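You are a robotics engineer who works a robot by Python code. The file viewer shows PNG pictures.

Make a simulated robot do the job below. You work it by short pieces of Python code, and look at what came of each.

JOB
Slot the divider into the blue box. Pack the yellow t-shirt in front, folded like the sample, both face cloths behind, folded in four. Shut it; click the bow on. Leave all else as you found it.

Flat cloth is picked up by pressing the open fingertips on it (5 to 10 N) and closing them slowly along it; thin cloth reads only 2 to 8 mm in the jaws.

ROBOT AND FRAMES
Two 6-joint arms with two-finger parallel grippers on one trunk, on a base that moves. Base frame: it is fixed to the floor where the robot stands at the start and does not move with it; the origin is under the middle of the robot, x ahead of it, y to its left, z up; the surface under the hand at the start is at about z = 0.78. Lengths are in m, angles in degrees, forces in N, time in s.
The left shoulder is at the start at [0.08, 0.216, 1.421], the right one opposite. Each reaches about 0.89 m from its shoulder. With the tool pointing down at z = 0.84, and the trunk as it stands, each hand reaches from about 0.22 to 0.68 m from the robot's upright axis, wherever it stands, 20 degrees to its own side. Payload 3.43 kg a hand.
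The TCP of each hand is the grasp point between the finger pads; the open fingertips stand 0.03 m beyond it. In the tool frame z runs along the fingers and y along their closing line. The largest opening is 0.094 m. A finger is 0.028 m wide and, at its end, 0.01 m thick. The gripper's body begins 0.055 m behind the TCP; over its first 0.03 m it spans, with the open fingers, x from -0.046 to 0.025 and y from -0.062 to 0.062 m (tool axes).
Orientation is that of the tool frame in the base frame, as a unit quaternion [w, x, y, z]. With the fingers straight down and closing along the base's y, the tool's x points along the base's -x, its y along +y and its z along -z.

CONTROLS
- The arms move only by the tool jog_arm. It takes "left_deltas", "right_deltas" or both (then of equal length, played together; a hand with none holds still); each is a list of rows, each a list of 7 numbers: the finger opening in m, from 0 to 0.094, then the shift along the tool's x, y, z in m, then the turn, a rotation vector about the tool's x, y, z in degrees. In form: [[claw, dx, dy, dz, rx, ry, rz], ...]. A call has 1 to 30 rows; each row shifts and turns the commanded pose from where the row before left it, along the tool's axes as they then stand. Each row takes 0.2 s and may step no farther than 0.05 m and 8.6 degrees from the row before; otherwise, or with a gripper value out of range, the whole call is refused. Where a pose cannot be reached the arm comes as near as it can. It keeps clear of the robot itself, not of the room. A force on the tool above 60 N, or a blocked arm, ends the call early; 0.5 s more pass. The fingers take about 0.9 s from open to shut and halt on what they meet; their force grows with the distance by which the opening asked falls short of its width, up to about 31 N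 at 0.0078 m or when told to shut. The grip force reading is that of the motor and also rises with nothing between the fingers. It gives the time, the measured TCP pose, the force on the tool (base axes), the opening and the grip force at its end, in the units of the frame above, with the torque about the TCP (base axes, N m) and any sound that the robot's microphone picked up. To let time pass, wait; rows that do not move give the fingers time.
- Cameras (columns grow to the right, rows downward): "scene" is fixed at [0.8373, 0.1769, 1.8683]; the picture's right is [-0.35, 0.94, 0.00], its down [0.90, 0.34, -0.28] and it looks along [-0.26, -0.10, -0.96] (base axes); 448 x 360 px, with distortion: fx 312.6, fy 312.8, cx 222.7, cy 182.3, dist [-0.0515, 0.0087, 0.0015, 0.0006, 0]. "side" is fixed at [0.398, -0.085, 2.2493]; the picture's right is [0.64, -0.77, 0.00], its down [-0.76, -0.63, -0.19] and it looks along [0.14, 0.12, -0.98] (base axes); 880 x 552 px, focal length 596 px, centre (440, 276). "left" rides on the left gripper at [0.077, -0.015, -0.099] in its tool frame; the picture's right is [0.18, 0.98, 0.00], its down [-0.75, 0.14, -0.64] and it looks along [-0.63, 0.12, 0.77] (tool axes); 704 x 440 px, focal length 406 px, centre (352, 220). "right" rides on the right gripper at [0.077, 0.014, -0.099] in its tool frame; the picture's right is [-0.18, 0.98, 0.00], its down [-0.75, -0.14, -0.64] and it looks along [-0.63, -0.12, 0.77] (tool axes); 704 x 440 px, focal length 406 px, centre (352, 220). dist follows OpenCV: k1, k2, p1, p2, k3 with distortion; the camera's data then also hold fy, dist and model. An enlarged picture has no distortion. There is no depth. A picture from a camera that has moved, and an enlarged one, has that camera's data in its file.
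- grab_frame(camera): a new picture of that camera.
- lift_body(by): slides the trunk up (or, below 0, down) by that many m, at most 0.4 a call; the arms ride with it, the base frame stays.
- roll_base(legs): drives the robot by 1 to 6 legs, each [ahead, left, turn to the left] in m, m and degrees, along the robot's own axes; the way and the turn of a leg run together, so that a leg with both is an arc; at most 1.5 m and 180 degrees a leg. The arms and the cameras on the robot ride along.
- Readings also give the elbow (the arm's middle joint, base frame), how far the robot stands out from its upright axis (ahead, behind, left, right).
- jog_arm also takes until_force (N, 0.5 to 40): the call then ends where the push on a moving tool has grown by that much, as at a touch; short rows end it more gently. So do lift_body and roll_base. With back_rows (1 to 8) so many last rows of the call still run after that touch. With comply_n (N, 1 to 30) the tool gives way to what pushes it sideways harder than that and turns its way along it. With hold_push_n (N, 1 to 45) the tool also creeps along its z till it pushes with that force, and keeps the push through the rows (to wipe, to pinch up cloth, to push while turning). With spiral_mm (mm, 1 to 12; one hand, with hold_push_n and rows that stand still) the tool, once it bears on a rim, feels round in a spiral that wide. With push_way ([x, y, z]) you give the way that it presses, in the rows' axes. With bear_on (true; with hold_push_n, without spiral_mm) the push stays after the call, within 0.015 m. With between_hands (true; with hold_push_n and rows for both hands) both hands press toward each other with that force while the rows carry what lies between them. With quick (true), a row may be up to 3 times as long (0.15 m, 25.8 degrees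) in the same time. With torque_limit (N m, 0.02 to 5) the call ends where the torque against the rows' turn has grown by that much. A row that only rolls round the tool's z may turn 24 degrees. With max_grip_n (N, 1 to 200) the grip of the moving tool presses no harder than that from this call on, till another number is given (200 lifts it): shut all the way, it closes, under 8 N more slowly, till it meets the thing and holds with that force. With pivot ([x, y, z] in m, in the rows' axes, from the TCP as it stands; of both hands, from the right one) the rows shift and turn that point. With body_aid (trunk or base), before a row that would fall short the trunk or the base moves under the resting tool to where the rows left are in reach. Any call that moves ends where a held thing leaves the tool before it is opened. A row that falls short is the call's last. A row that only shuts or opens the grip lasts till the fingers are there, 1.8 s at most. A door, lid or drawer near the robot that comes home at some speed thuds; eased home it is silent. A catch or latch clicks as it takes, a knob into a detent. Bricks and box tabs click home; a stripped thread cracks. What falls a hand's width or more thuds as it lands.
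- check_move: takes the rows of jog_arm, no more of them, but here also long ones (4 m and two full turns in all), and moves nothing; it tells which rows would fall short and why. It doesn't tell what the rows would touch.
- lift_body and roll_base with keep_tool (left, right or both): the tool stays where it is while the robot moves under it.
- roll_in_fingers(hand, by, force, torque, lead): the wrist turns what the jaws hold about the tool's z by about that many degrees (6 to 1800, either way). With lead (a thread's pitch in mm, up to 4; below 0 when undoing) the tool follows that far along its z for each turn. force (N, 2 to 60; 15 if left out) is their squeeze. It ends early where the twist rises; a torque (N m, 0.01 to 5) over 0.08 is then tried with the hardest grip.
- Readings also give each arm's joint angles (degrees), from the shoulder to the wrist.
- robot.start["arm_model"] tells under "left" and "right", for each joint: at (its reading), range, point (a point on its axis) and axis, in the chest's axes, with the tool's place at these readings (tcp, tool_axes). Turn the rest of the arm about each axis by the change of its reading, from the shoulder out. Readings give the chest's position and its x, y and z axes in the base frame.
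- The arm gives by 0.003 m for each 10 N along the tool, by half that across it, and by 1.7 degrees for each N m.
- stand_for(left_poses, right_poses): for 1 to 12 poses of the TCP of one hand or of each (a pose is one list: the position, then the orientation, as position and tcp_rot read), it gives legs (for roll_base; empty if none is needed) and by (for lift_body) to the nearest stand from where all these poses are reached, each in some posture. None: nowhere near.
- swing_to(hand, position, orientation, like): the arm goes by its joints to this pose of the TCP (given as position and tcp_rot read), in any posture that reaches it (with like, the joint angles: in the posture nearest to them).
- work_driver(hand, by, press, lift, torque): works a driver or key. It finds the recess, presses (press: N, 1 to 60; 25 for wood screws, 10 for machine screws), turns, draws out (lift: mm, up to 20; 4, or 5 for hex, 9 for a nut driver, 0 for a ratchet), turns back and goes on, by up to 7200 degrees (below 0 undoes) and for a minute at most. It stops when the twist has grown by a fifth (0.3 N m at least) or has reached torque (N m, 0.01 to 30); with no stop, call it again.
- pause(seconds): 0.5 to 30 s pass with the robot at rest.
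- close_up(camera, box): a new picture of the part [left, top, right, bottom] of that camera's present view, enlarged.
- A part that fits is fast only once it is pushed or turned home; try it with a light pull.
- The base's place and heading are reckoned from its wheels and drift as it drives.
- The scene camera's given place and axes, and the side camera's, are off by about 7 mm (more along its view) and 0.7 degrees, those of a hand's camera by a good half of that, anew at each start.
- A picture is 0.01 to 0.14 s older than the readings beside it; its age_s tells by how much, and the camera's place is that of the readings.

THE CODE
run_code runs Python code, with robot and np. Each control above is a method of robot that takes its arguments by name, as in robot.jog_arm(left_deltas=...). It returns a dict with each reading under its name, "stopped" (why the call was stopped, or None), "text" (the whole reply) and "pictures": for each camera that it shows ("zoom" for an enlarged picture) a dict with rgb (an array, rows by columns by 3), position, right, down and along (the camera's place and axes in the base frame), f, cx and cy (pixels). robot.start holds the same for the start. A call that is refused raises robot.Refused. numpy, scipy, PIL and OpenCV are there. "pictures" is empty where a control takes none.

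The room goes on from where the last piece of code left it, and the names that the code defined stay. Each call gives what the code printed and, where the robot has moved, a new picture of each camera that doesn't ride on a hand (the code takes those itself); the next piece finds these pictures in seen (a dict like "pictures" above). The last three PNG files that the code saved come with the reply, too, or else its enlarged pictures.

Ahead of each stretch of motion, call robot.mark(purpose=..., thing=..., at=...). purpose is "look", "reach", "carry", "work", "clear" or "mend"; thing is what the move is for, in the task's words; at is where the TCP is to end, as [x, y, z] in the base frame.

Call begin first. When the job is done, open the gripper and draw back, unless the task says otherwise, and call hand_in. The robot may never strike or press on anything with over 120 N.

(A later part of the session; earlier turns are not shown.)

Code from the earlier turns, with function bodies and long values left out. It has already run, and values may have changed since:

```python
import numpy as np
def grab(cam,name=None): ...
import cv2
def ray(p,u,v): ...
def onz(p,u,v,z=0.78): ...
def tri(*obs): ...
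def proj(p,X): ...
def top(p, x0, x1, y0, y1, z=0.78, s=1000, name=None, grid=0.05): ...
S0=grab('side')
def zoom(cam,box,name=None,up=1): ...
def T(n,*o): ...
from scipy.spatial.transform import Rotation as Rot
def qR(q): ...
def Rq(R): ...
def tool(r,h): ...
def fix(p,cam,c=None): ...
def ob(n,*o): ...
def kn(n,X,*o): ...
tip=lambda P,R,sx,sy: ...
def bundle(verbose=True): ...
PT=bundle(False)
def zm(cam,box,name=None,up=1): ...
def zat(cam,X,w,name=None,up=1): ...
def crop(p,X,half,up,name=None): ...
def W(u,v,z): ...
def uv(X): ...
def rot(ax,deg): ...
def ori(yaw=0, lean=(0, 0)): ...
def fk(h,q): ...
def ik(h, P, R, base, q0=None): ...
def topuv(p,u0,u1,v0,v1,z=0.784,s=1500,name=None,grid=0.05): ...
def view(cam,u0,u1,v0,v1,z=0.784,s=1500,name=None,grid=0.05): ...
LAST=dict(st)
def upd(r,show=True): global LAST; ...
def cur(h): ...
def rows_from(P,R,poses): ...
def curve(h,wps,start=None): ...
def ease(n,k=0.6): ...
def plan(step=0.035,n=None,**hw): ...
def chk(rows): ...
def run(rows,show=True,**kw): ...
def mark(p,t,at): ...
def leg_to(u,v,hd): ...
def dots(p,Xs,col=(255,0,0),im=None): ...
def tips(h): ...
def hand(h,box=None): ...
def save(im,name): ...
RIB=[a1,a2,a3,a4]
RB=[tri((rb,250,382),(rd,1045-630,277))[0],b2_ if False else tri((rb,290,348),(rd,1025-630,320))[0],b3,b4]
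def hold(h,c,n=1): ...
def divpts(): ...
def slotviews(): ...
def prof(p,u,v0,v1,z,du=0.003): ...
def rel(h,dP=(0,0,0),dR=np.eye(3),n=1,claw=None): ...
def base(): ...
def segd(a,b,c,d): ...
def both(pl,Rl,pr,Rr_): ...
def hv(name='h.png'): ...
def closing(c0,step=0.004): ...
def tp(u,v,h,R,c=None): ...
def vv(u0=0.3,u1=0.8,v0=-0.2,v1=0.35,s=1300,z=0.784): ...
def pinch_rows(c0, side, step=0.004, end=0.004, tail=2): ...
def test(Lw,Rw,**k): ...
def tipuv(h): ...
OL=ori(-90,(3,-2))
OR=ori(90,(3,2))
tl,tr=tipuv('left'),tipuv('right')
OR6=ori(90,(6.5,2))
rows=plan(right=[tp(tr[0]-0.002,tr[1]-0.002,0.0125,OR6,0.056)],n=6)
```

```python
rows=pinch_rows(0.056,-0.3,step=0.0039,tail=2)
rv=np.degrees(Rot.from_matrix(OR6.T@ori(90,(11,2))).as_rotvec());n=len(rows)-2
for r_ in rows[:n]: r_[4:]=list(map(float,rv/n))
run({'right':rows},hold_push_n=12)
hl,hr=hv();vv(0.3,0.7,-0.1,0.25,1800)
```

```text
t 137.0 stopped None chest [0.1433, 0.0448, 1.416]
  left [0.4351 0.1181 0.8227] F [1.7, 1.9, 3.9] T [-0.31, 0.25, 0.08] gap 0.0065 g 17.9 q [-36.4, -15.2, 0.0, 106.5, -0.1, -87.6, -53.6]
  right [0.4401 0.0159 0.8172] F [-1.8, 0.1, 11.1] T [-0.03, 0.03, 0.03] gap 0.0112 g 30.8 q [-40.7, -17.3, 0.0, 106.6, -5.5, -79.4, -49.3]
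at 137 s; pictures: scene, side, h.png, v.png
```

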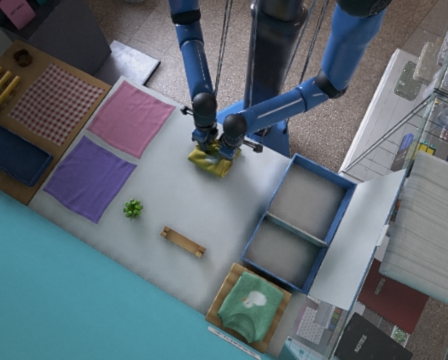

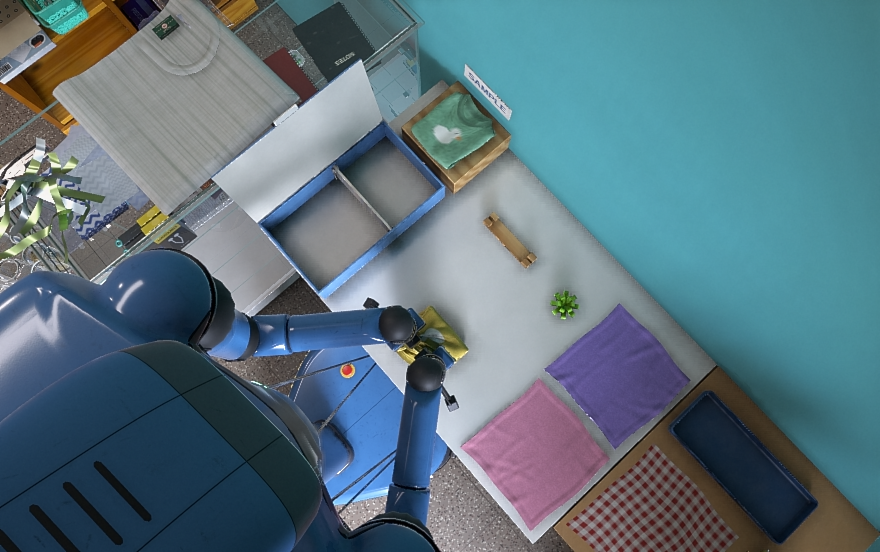

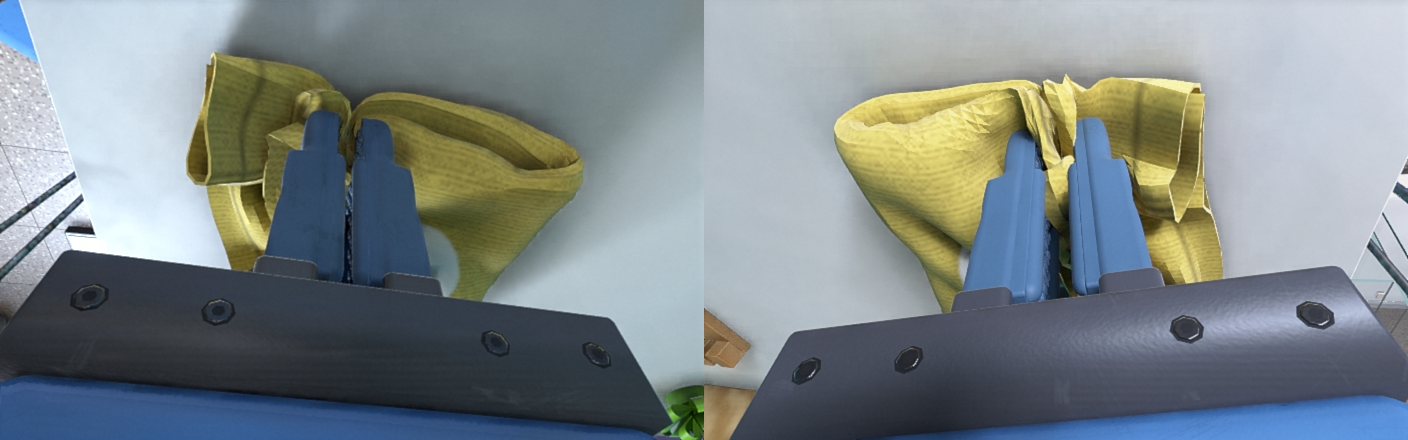

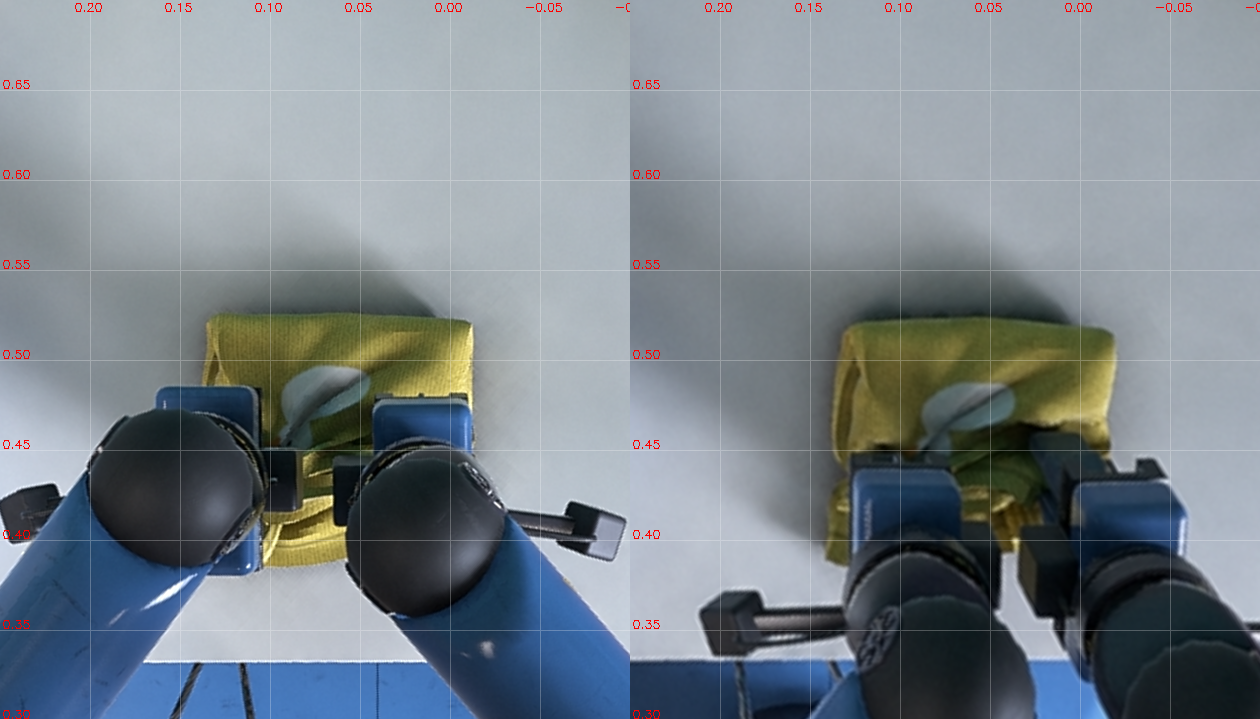

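```python
tl,tr=tipuv('left'),tipuv('right');print(tl,tr)
BL=ori(-90,(3,8));BR=ori(90,(5,13))
for h in (0.185,0.014):
    a=tp(0.445,0.473,h,BL);b=tp(0.45,0.371,h,BR);both(uv(a[0]),BL,uv(b[0]),BR)
Lw=[tp(tl[0]+0.005,tl[1],0.08,ori(-90,(4,-2))),tp(0.45,0.17,0.165,ori(-90,(8,0))),tp(0.455,0.33,0.185,ori(-90,(8,6))),tp(0.45,0.473,0.18,ori(-90,(5,8)))]
Rw=[tp(tr[0]+0.005,tr[1],0.078,ori(90,(9,2))),tp(0.455,0.068,0.163,ori(90,(9,4))),tp(0.46,0.228,0.183,ori(90,(9,11))),tp(0.455,0.371,0.178,ori(90,(7,13)))]
rows=plan(left=Lw,right=Rw,n=20);o=chk(rows)
print(test(Lw+[tp(0.435,0.473,0.014,BL)],Rw+[tp(0.44,0.371,0.014,BR)],n=28))
```

```text
[0.4368 0.117  0.7928] [0.4459 0.0171 0.7878]
[  36.   -9.    0.  132.   -5. -115. -129.] 3.7 [-65.  29.   0.  82.   1. -97. -24.] 0.0 gap 0.092
[  36.  -13.    0.  105.   -5.  -84. -126.] 0.0 [-65.  30.   0.  49.   1. -65. -25.] 0.0 gap 0.098
right hand would fall short: row 13, 14, 15, 16, 17, 18, 19, 20 (row 13: the arm would meet the robot's body; short by 0.018 m and 1.0 degrees; no clear posture reaches the last pose from here; it does with the base -0.071 m ahead and 0.071 to the left; it does with the tool turned by [4.0, 29.0, 7.0] degrees about the base axes; with body_aid the robot looks for a place from which the rows are in reach)
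right hand would fall short: row 14, 15, 16, 17, 18, 19 (row 14: the arm would meet the robot's body; short by 0.008 m and 0.0 degrees; no clear posture reaches the last pose from here; it does with the base -0.071 m ahead and 0.071 to the left and the trunk moved by -0.15; with body_aid the robot looks for a place from which the rows are in reach)
at 137 s; pictures: scene, side
```

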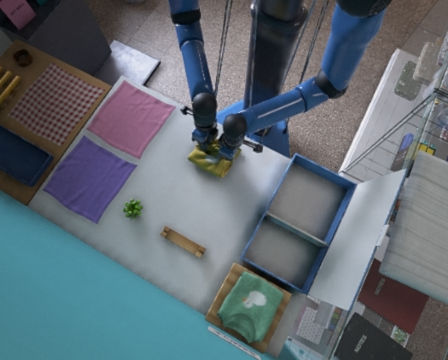

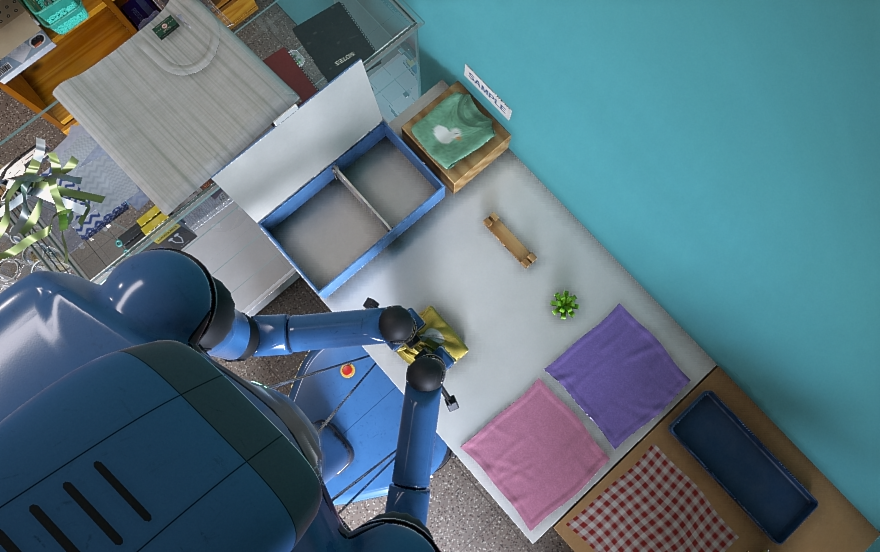

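```python
db=np.array([-0.05,0.15])
def sh(w): return (w[0]-W(db[0],db[1],0),)+tuple(w[1:])
L2=[Lw[0],Lw[1],sh(Lw[3]),sh(tp(0.43,0.473,0.014,BL))];R2=[Rw[0],Rw[1],sh(Rw[3]),sh(tp(0.435,0.371,0.014,BR))]
print(test(L2,R2,n=28))
for a,b in zip(L2,R2): both(uv(a[0]),a[1],uv(b[0]),b[1])
g=zm('side',[130,200,420,460],'g.png')
for q in ((300,278),(255,318),(218,328)): print(uv(onz(fix(S0,'side'),*q,0.0)),uv(onz(fix(S0,'side'),*q,0.95)))
```

```text
left hand would fall short: row 16 (row 16: joint 5 at its end (1 is at the shoulder); short by 0.012 m and 1.0 degrees; another posture of the arm reaches the last pose; with body_aid the robot looks for a place from which the rows are in reach)
[-36. -15.   0. 118.  -1. -99. -54.] 0.0 [-39. -16.   0. 118.  -4. -94. -52.] 0.0 gap 0.107
[ -29.  -16.    0.  135.   -4. -112.  -63.] 0.0 [ -45.   -7.    0.  126.   -4. -110.  -47.] 0.0 gap 0.109
[   2.  -10.    0.  132.   -9. -115.  -96.] 4.9 [ -51.   12.    0.  105.    3. -103.  -38.] 0.0 gap 0.110
[  2. -16.   0. 107.  -8. -88. -92.] 0.0 [-52.   8.   0.  81.   4. -76. -39.] 0.0 gap 0.110
[0.2843 0.6295 0.    ] [0.3351 0.352  0.95  ]
[0.06   0.6231 0.    ] [0.2056 0.3483 0.95  ]
[-0.0676  0.6859  0.    ] [0.132  0.3846 0.95  ]
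at 137 s; pictures: scene, side, g.png
```

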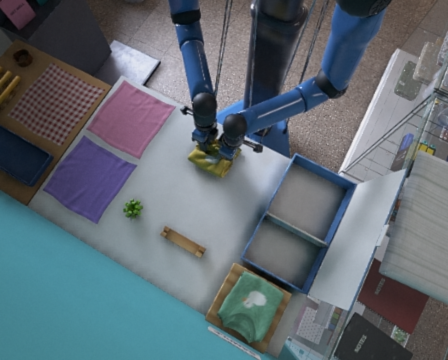

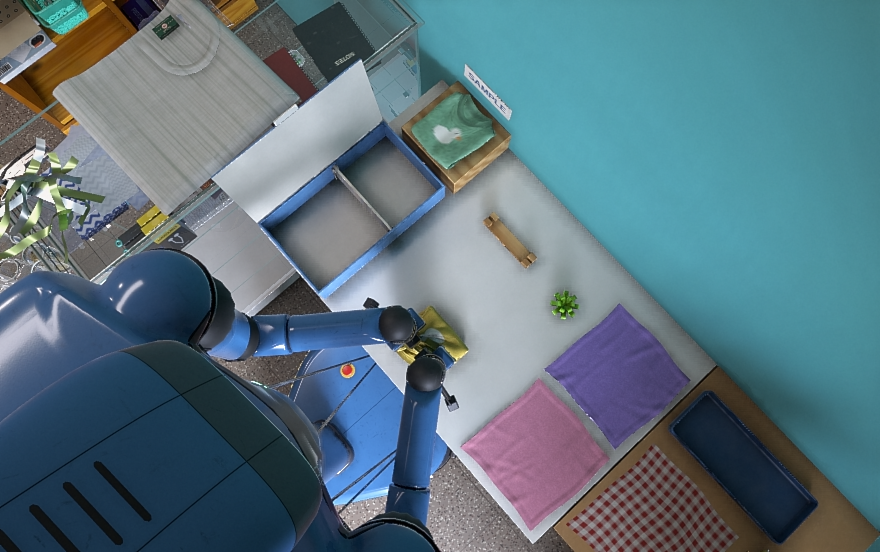

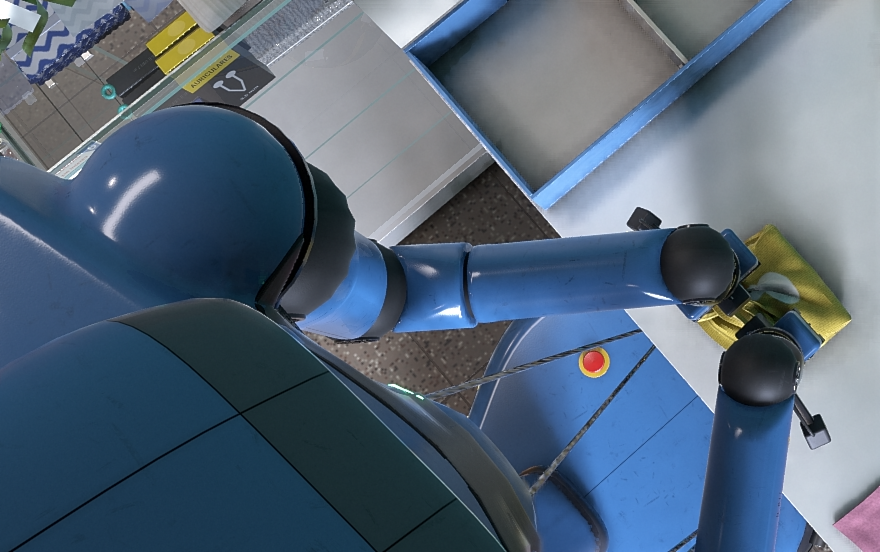

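```python
db=np.array([-0.05,0.141])
mark('carry','yellow t-shirt',tp(0.435,0.473,0.014,BL)[0])
upd(robot.lift_body(by=0.045))
tl,tr=tipuv('left'),tipuv('right');print(tl,tr)
hv('h0.png')
Lw=[tp(0.447,0.13,0.12,ori(-90,(4,-1))),tp(0.475,0.21,0.178,ori(-90,(5,4))),sh(tp(0.45,0.473,0.185,ori(-90,(5,8))))]
Rw=[tp(0.454,0.029,0.118,ori(90,(8,3))),tp(0.482,0.108,0.176,ori(90,(7,8))),sh(tp(0.457,0.371,0.183,ori(90,(6,13))))]
rows=plan(left=Lw,right=Rw,n=14);o=chk(rows)
if 'every row' in o['text']:
    run(rows);hl,hr=hv()
```

```text
t 138.2 stopped None chest [0.145, 0.0444, 1.4605]
  left [0.4363 0.1182 0.866 ] F [3.7, -1.5, 0.4] T [0.21, 0.53, -0.13] gap 0.0065 g 18.1 q [-36.4, -15.2, 0.0, 106.4, -0.1, -87.5, -53.7]
  right [0.4416 0.0151 0.8571] F [-0.3, -0.5, -1.1] T [0.07, 0.01, 0.0] gap 0.0104 g 31.6 q [-40.5, -17.1, 0.0, 105.7, -5.5, -79.0, -49.3]
[0.4379 0.1171 0.8361] [0.4472 0.0161 0.8277]
every row is in reach
t 141.4 stopped None chest [0.1449, 0.045, 1.4605]
  left [0.4968 0.3279 0.9957] F [1.0, 0.3, -1.1] T [-0.11, 0.01, -0.07] gap 0.0065 g 17.5 q [4.2, -12.4, 0.0, 127.2, -8.2, -108.8, -97.1]
  right [0.504  0.2246 0.9918] F [0.0, -1.1, -1.0] T [0.23, 0.08, 0.05] gap 0.0104 g 30.8 q [-51.4, 12.3, 0.0, 98.2, 2.9, -96.5, -37.7]
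at 142 s; pictures: scene, side, h0.png, h.png
```

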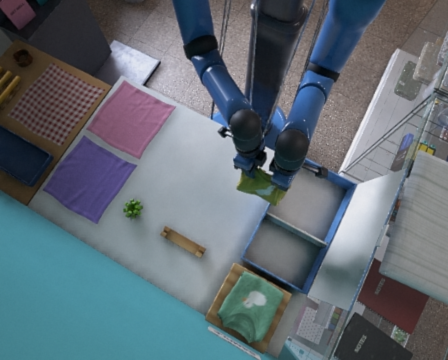

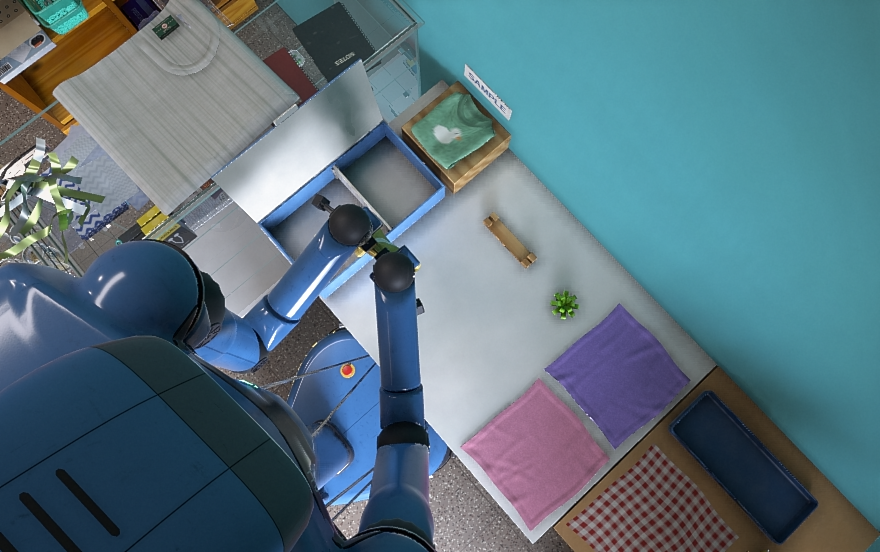

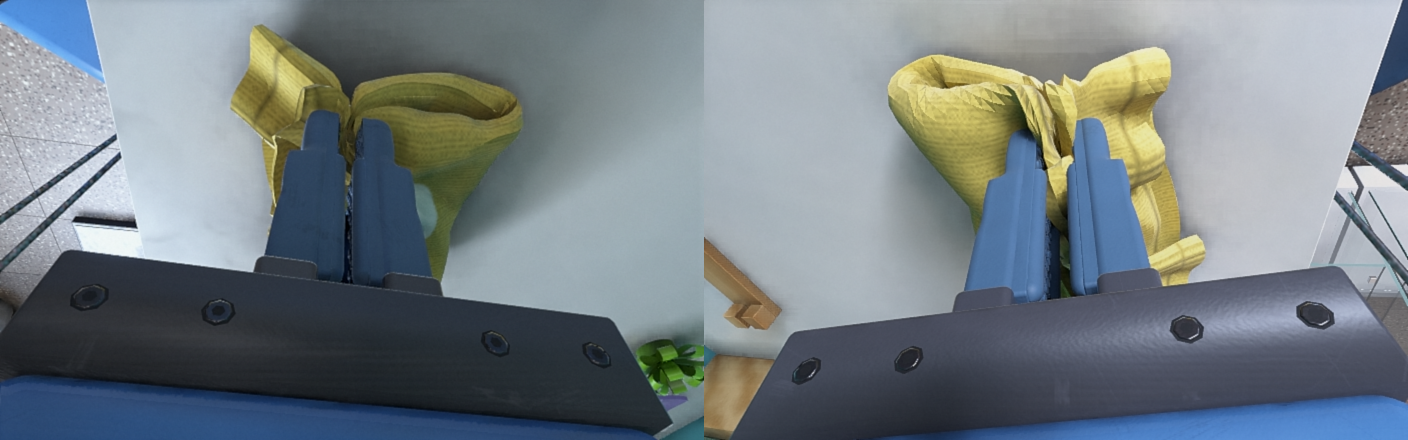

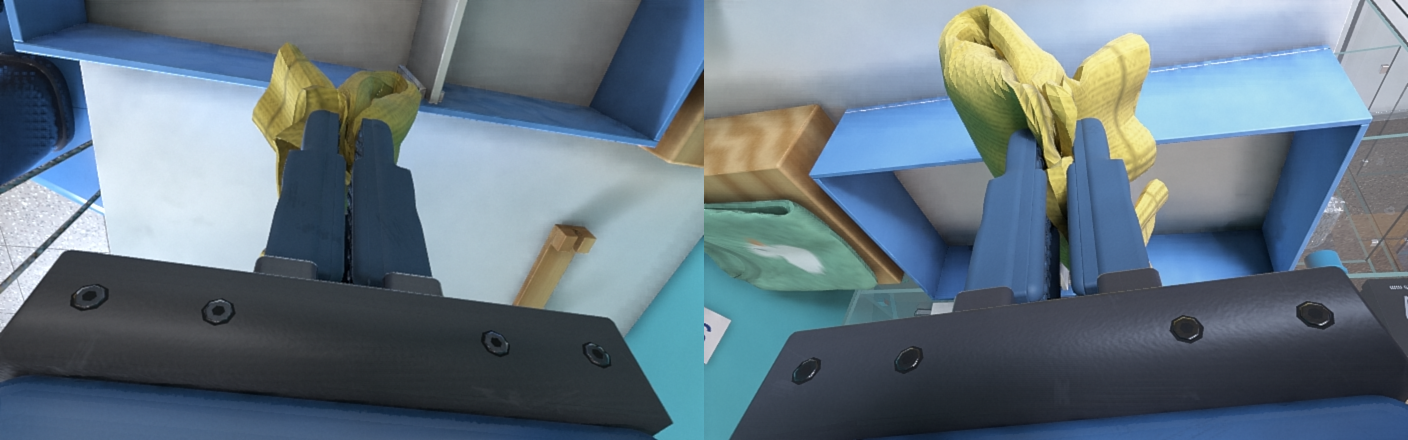

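```python
upd(robot.roll_base(legs=[[-0.05,0.141,0.0]]))
print(LAST['robot x, y, heading'],tipuv('left'),tipuv('right'))
BOX=[PT[n] for n in ('bnl','bnr','bfl','bfr')]+RIB+RB
hl=hand('left');hr=hand('right');save(np.hstack([dots(hl,BOX),dots(hr,BOX)]),'h.png')
X=W(0.46,0.45,0.93);k3=zat('scene',X,140,up=2);save(dots(k3,tips('left')+tips('right')),'k3.png')
```

```text
t 143.8 stopped None chest [0.1148, 0.1935, 1.4605]
  left [0.4454 0.4696 0.9956] F [1.6, 0.9, 0.9] T [-0.2, 0.22, -0.03] gap 0.0065 g 18.1 q [4.0, -12.4, 0.0, 127.2, -8.2, -108.8, -97.0]
  right [0.4526 0.3659 0.9915] F [0.8, -0.5, -1.1] T [0.16, 0.1, 0.13] gap 0.0104 g 31.3 q [-51.2, 12.1, 0.0, 98.3, 3.2, -96.4, -37.9]
[0.1186, 0.1938, -8.7] [0.4481 0.4738 0.966 ] [0.4559 0.3726 0.9624]
at 144 s; pictures: scene, side, h.png, k3.png
```

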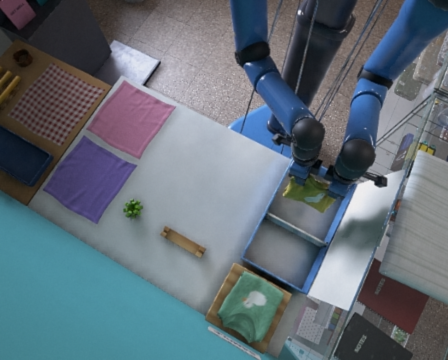

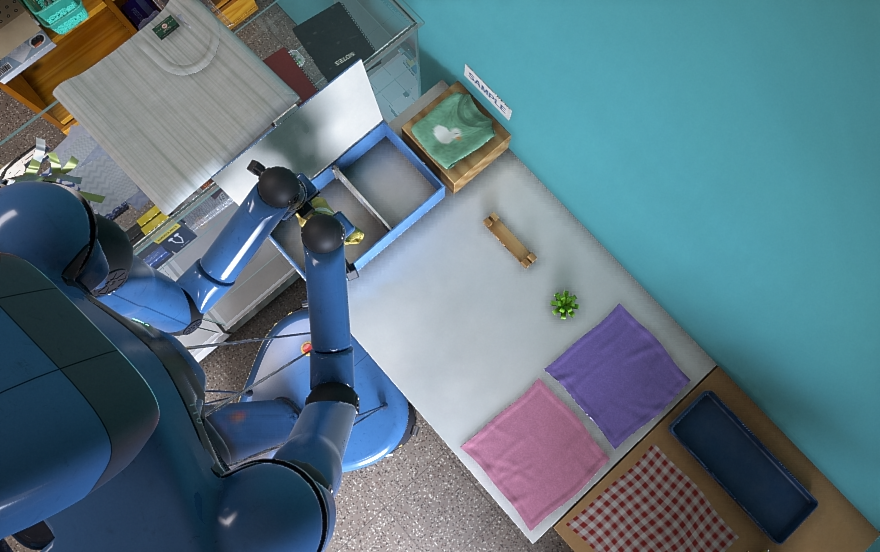

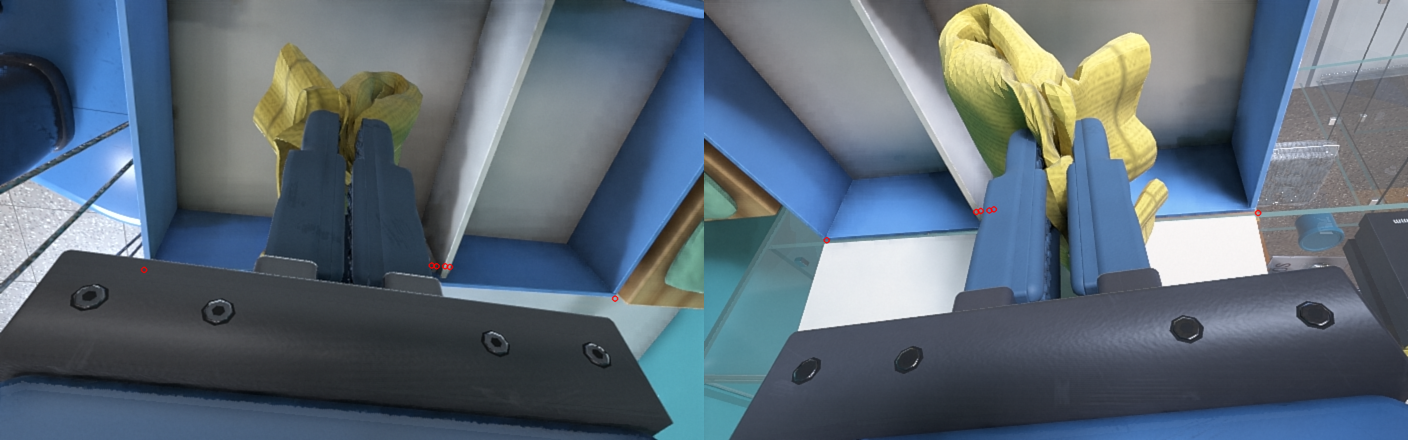

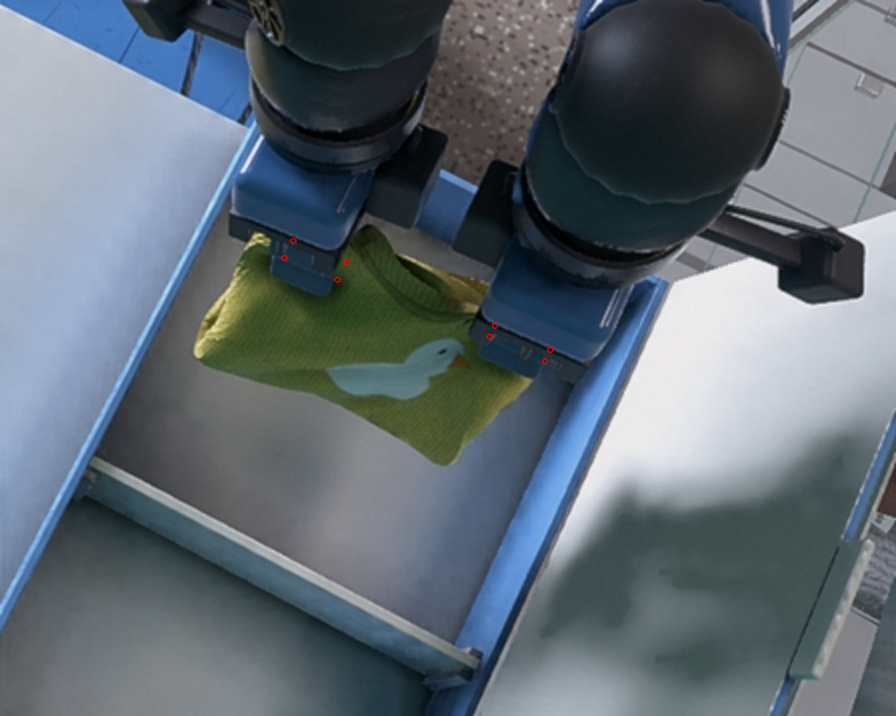

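```python
BL=ori(-90,(3,7));BR=ori(90,(7,12))
Lw=[tp(0.458,0.474,0.10,BL),tp(0.440,0.474,0.055,BL),tp(0.440,0.474,0.021,BL)]
Rw=[tp(0.464,0.372,0.098,BR),tp(0.447,0.372,0.053,BR),tp(0.447,0.372,0.021,BR)]
rows=plan(left=Lw,right=Rw,n=14);o=chk(rows)
if 'every row' in o['text']:
    run(rows);hl,hr=hv()
    X=W(0.46,0.45,0.85);k3=zat('scene',X,140,up=2);save(k3['rgb'],'k3.png')
```

```text
every row is in reach
t 147.6 stopped None chest [0.1141, 0.1914, 1.4607]
  left [0.4387 0.4686 0.8337] F [1.4, 0.2, 6.1] T [-0.07, 0.13, 0.23] gap 0.0065 g 17.9 q [5.1, -13.8, 0.0, 99.0, -6.8, -81.6, -94.3]
  right [0.4435 0.3647 0.8318] F [0.2, 0.8, 4.1] T [0.01, 0.15, 0.13] gap 0.0104 g 31.0 q [-52.7, 11.5, 0.0, 70.2, 1.9, -67.6, -37.8]
at 148 s; pictures: scene, side, h.png, k3.png
```

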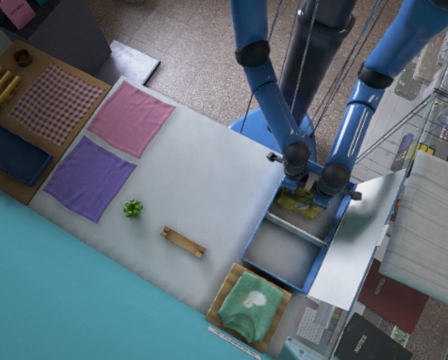

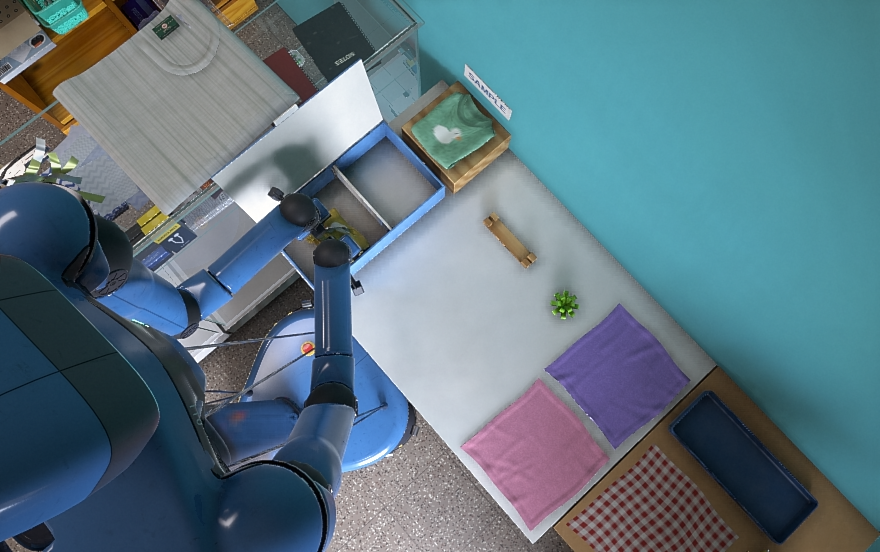

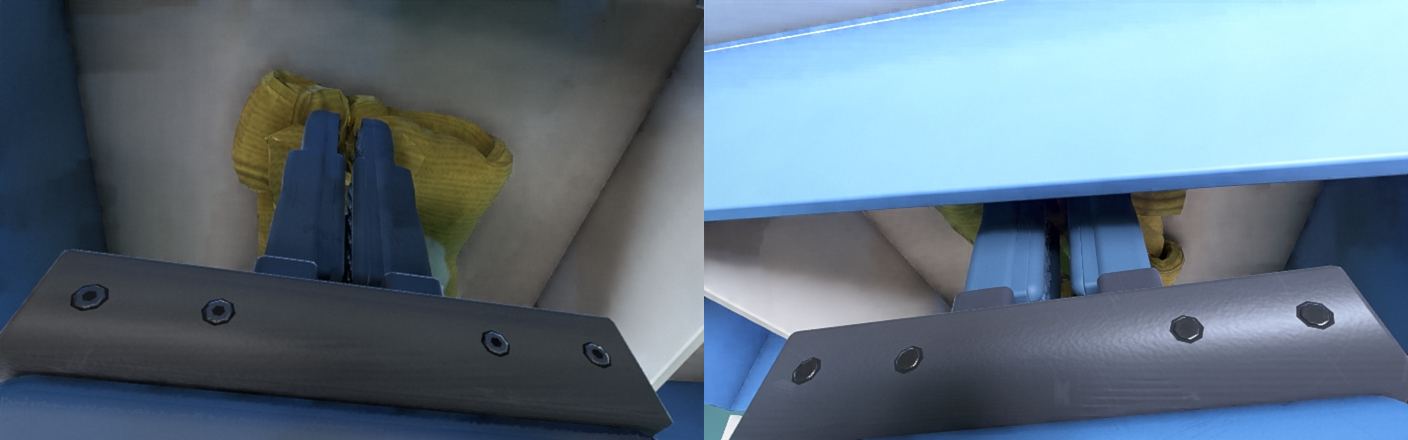

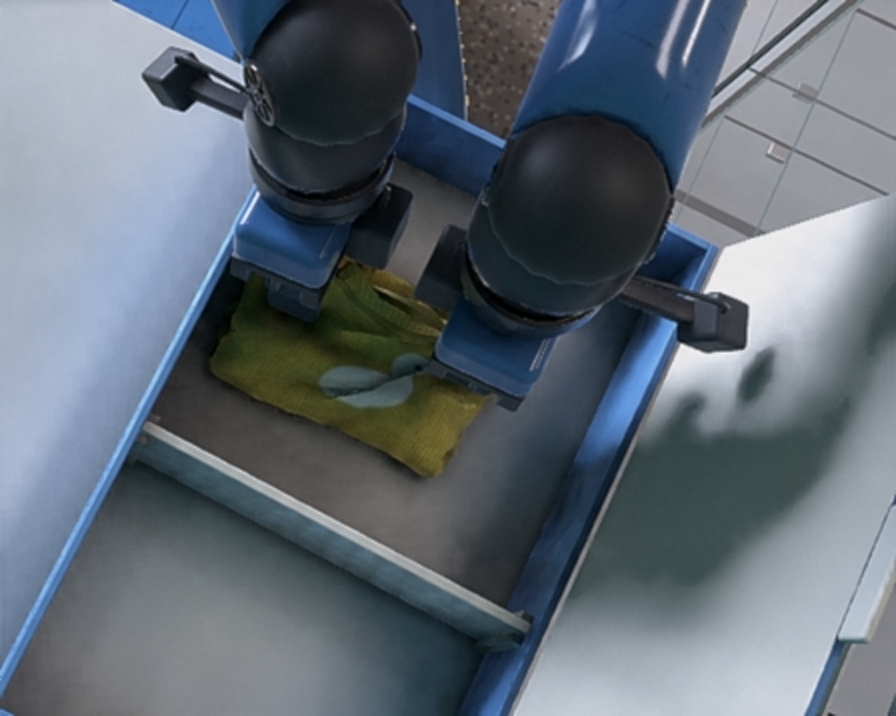

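```python
def bright(im,g=1.0,gam=0.6): return (np.clip(im/255.*g,0,1)**gam*255).astype(np.uint8)
k1=hand('left',[200,40,540,300]);save(bright(k1['rgb'],1.5),'k1.png')
save(bright(np.hstack([view('side',0.32,0.6,0.3,0.57,z=0.797,s=2400),view('scene',0.32,0.6,0.3,0.57,z=0.797,s=2400)]),1.2),'v.png')
for q in ((235,160),(278,70),(512,152),(258,240)): print(q,uv(onz(hl,*q,0.795)))
```

```text
(235, 160) [0.4014 0.4587 0.795 ]
(278, 70) [0.4149 0.4948 0.795 ]
(512, 152) [0.5097 0.4779 0.795 ]
(258, 240) [0.4121 0.4215 0.795 ]
at 148 s; pictures: k1.png, v.png
```

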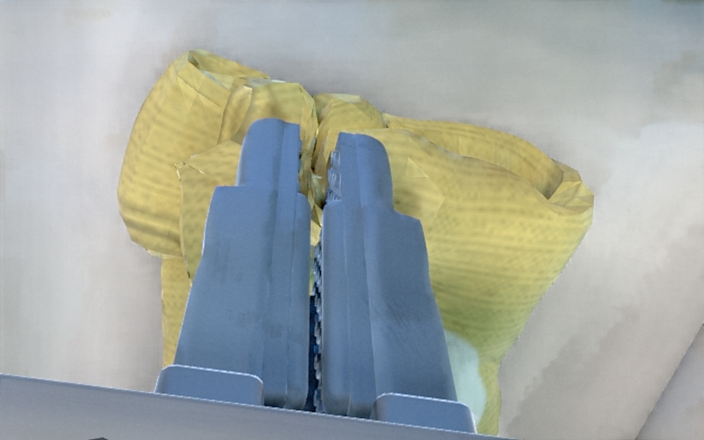

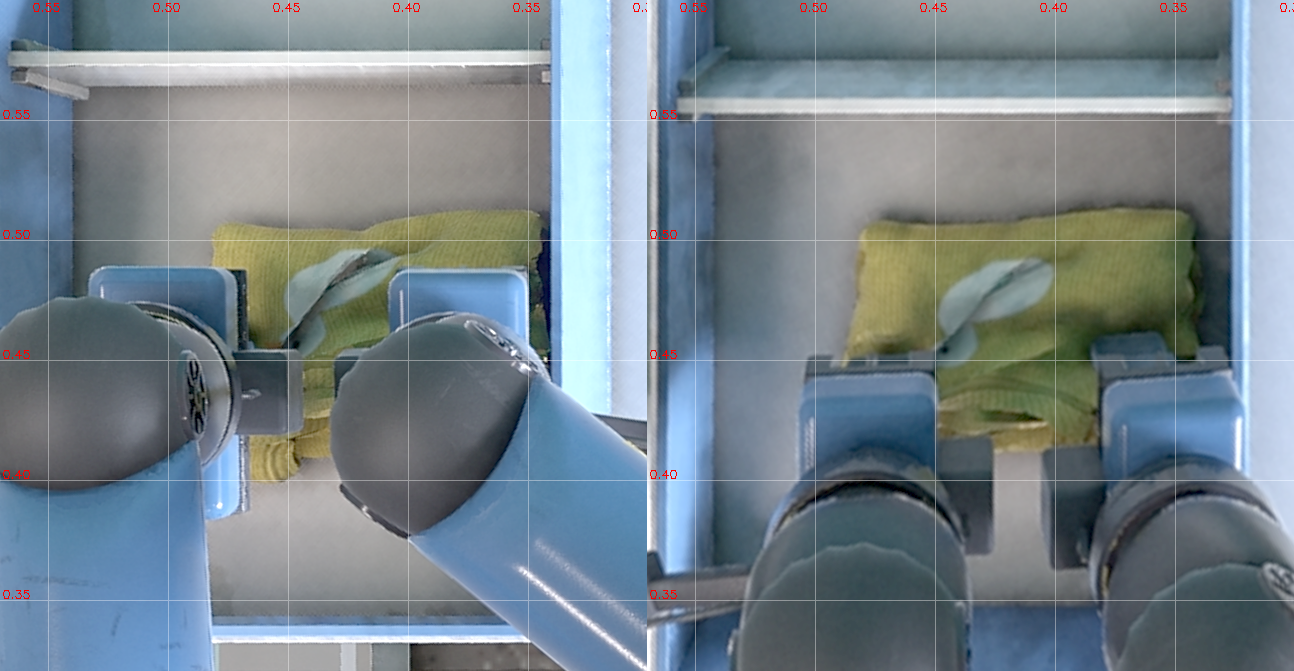

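```python
def pair(u,h,a): return tp(u,0.474,h,ori(-90,(a,7))),tp(u+0.006,0.372,h-0.002,ori(90,(a+2,12)))
def go2(pts,n):
    ps=[pair(*p) for p in pts];rows=plan(left=[p[0] for p in ps],right=[p[1] for p in ps],n=n);o=chk(rows)
    if 'every row' in o['text']: run(rows)
    return o
def look():
    k1=hand('left',[130,0,610,300]);X=W(0.46,0.45,0.83);k3=zat('scene',X,120)
    save(np.hstack([bright(k1['rgb'],1.4),bright(cv2.resize(k3['rgb'],(550,440)),1.2)]),'k.png')
mark('mend','yellow t-shirt',pair(0.44,0.019,0)[0][0])
go2([(0.46,0.06,5),(0.495,0.09,6),(0.487,0.081,2),(0.46,0.062,-12),(0.42,0.05,-28)],16)
look()
```

```text
every row is in reach
t 151.4 stopped None chest [0.1154, 0.1916, 1.4605]
  left [0.4344 0.4704 0.8537] F [3.5, 0.9, 0.6] T [0.0, 0.26, -0.06] gap 0.0061 g 16.6 q [4.0, 2.4, 0.0, 82.2, -9.3, -112.0, -95.2]
  right [0.4398 0.3659 0.8528] F [2.4, -0.5, 0.1] T [0.12, 0.29, 0.13] gap 0.0097 g 29.6 q [-42.8, 27.7, 0.0, 46.2, 26.1, -86.5, -51.9]
at 151 s; pictures: scene, side, k.png
```

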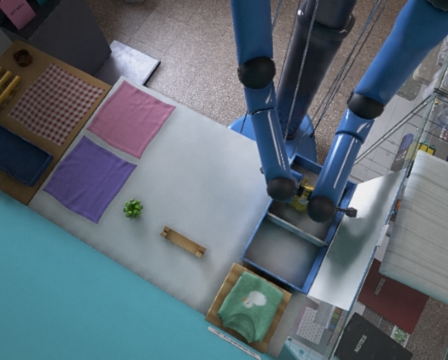

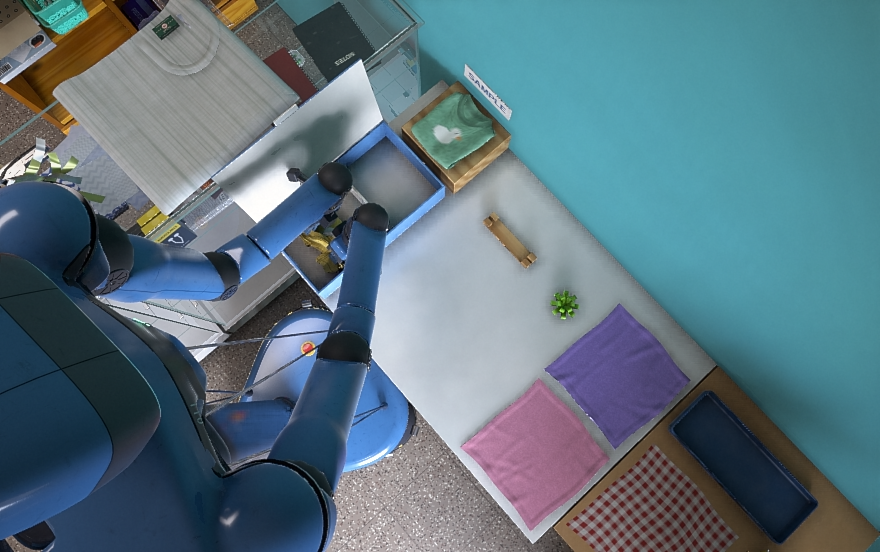

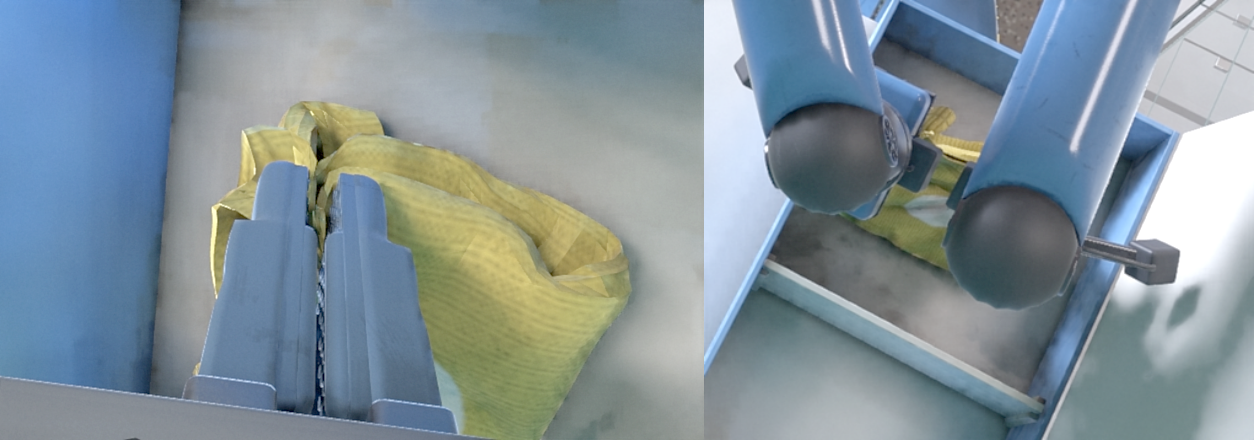

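```python
X=W(0.41,0.42,0.80);k2=crop(zat('side',X,147),X,200,2);save(bright(k2['rgb'],1.2),'k2.png')
save(bright(hand('right')['rgb'],1.2),'r.png')
hl=hand('left')
for q in ((388,88),(330,70),(296,88),(558,185)): print(q,uv(onz(hl,*q,0.79)))
```

```text
(388, 88) [0.4188 0.4909 0.79  ]
(330, 70) [0.3908 0.4899 0.79  ]
(296, 88) [0.3752 0.477  0.79  ]
(558, 185) [0.4953 0.4777 0.79  ]
at 151 s; pictures: k2.png, r.png
```

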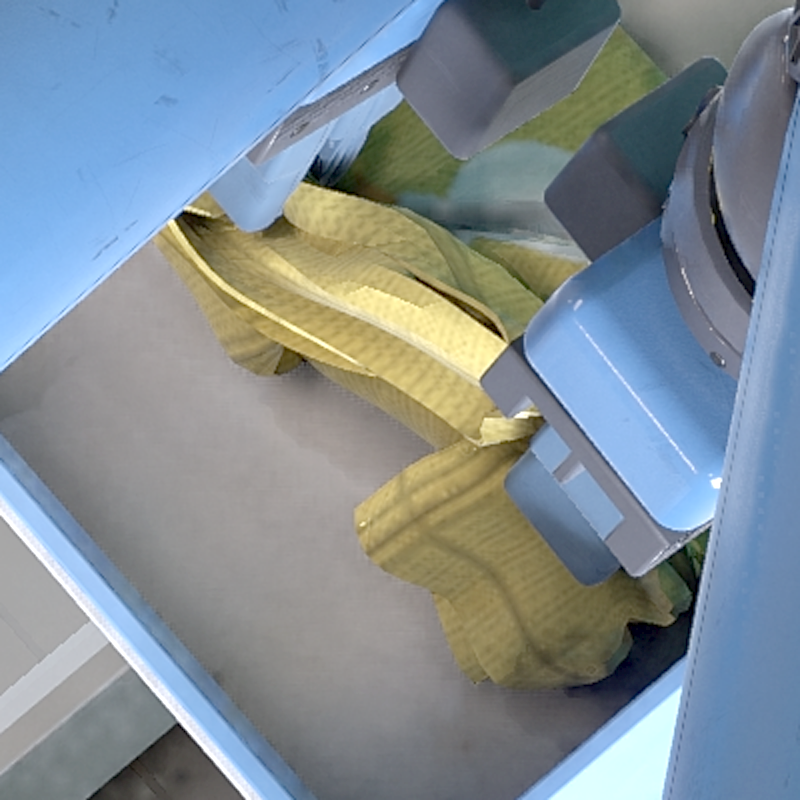

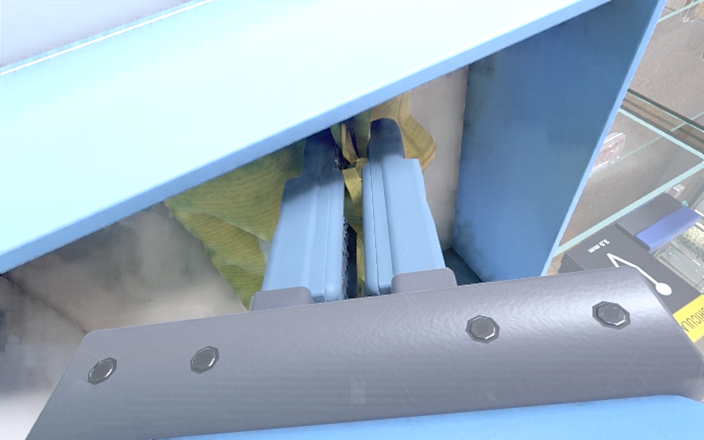

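```python
rows=plan(left=[tp(0.432,0.474,0.07,ori(-90,(-30,7)))],right=[tp(0.430,0.372,0.053,ori(90,(-26,12)))],n=4);o=chk(rows);run(rows)
look();X=W(0.41,0.42,0.80);k2=crop(zat('side',X,147),X,200,2);save(bright(k2['rgb'],1.2),'k2.png')
```

```text
left hand would fall short: row 3, 4 (row 3: joint 5 at its end (1 is at the shoulder); short by 0.004 m and 0.0 degrees; no clear posture reaches the last pose from here; it does with the base -0.1 m ahead and 0.0 to the left; it does with the tool turned by [7.0, -11.0, -7.0] degrees about the base axes; with body_aid the robot looks for a place from which the rows are in reach)
t 152.7 stopped None chest [0.1154, 0.1916, 1.4605]
  left [0.4432 0.4712 0.8676] F [1.8, 0.4, -0.3] T [0.02, 0.09, -0.27] gap 0.0061 g 17.0 q [4.0, 4.2, 0.0, 82.2, -9.7, -115.1, -95.7]
  right [0.442 0.366 0.858] F [0.6, -0.7, -1.5] T [0.15, 0.17, 0.06] gap 0.0097 g 29.2 q [-42.5, 27.4, 0.0, 47.5, 26.4, -87.4, -51.8]
  !! left hand out of reach, approached as far as the arm can: row 3 (row 3: joint 5 at its end (1 is at the shoulder); short by 0.004 m and 0.0 degrees)
at 153 s; pictures: scene, side, k.png, k2.png
```

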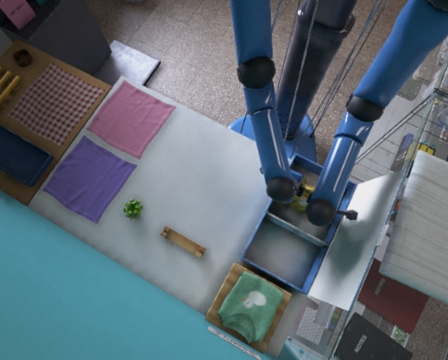

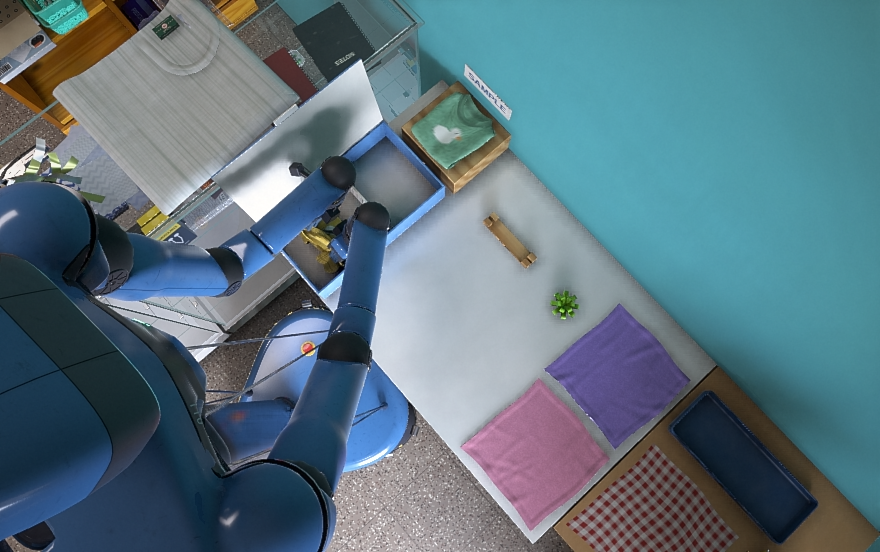

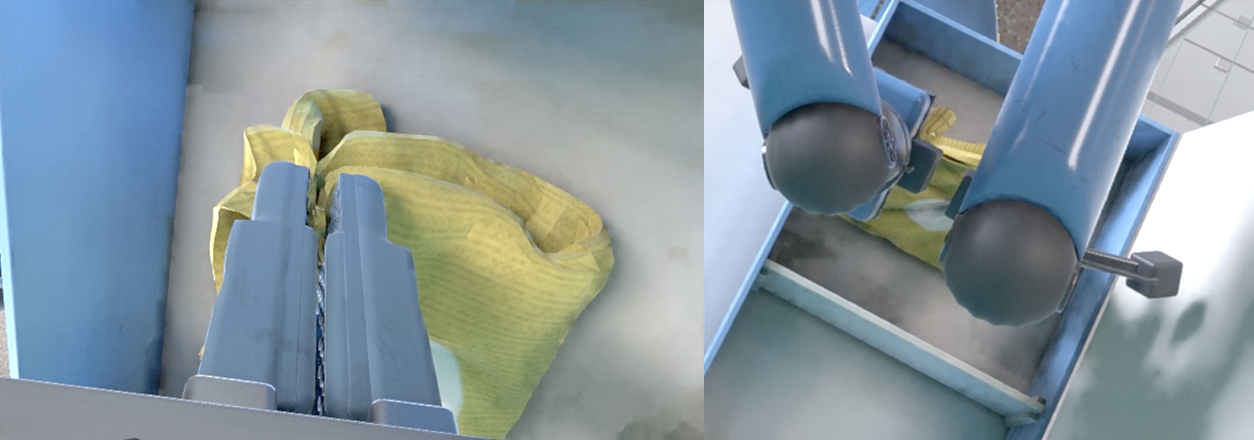

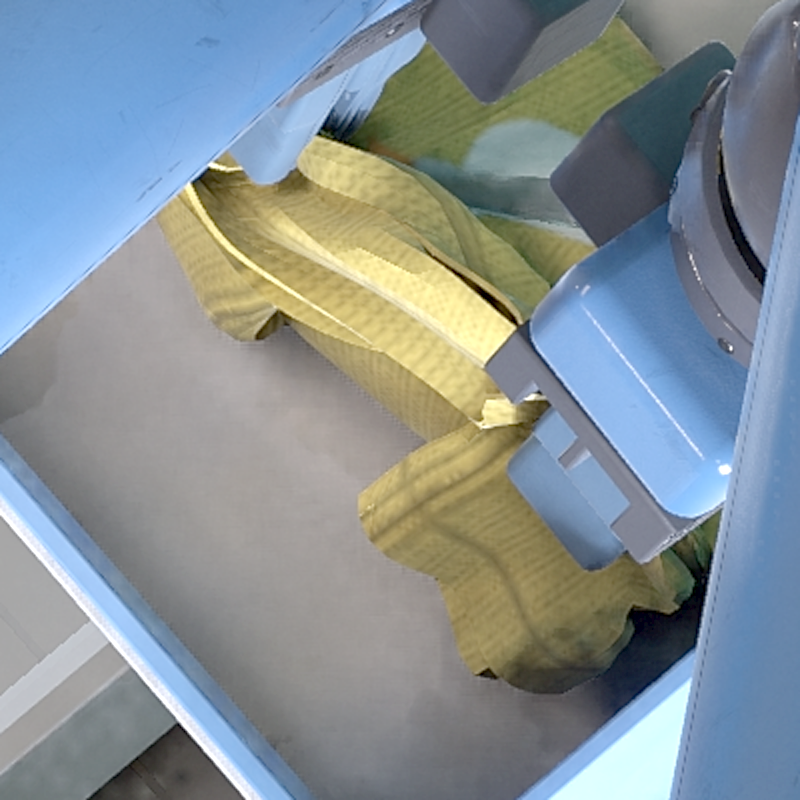

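```python
go2([(0.445,0.05,-18),(0.47,0.04,-6)],7)
look();X=W(0.44,0.42,0.80);k2=crop(zat('side',X,147),X,200,2);save(bright(k2['rgb'],1.2),'k2.png')
```

```text
every row is in reach
t 154.5 stopped None chest [0.1151, 0.1917, 1.4605]
  left [0.4736 0.4702 0.8498] F [2.0, 0.2, 2.9] T [-0.09, 0.22, -0.02] gap 0.0061 g 16.2 q [4.5, -3.6, 0.0, 92.3, -7.2, -94.5, -94.5]
  right [0.4766 0.366  0.8481] F [-1.4, -0.5, 0.0] T [0.11, 0.02, 0.07] gap 0.0097 g 29.0 q [-45.8, 19.5, 0.0, 62.0, 11.7, -75.5, -46.6]
at 155 s; pictures: scene, side, k.png, k2.png
```

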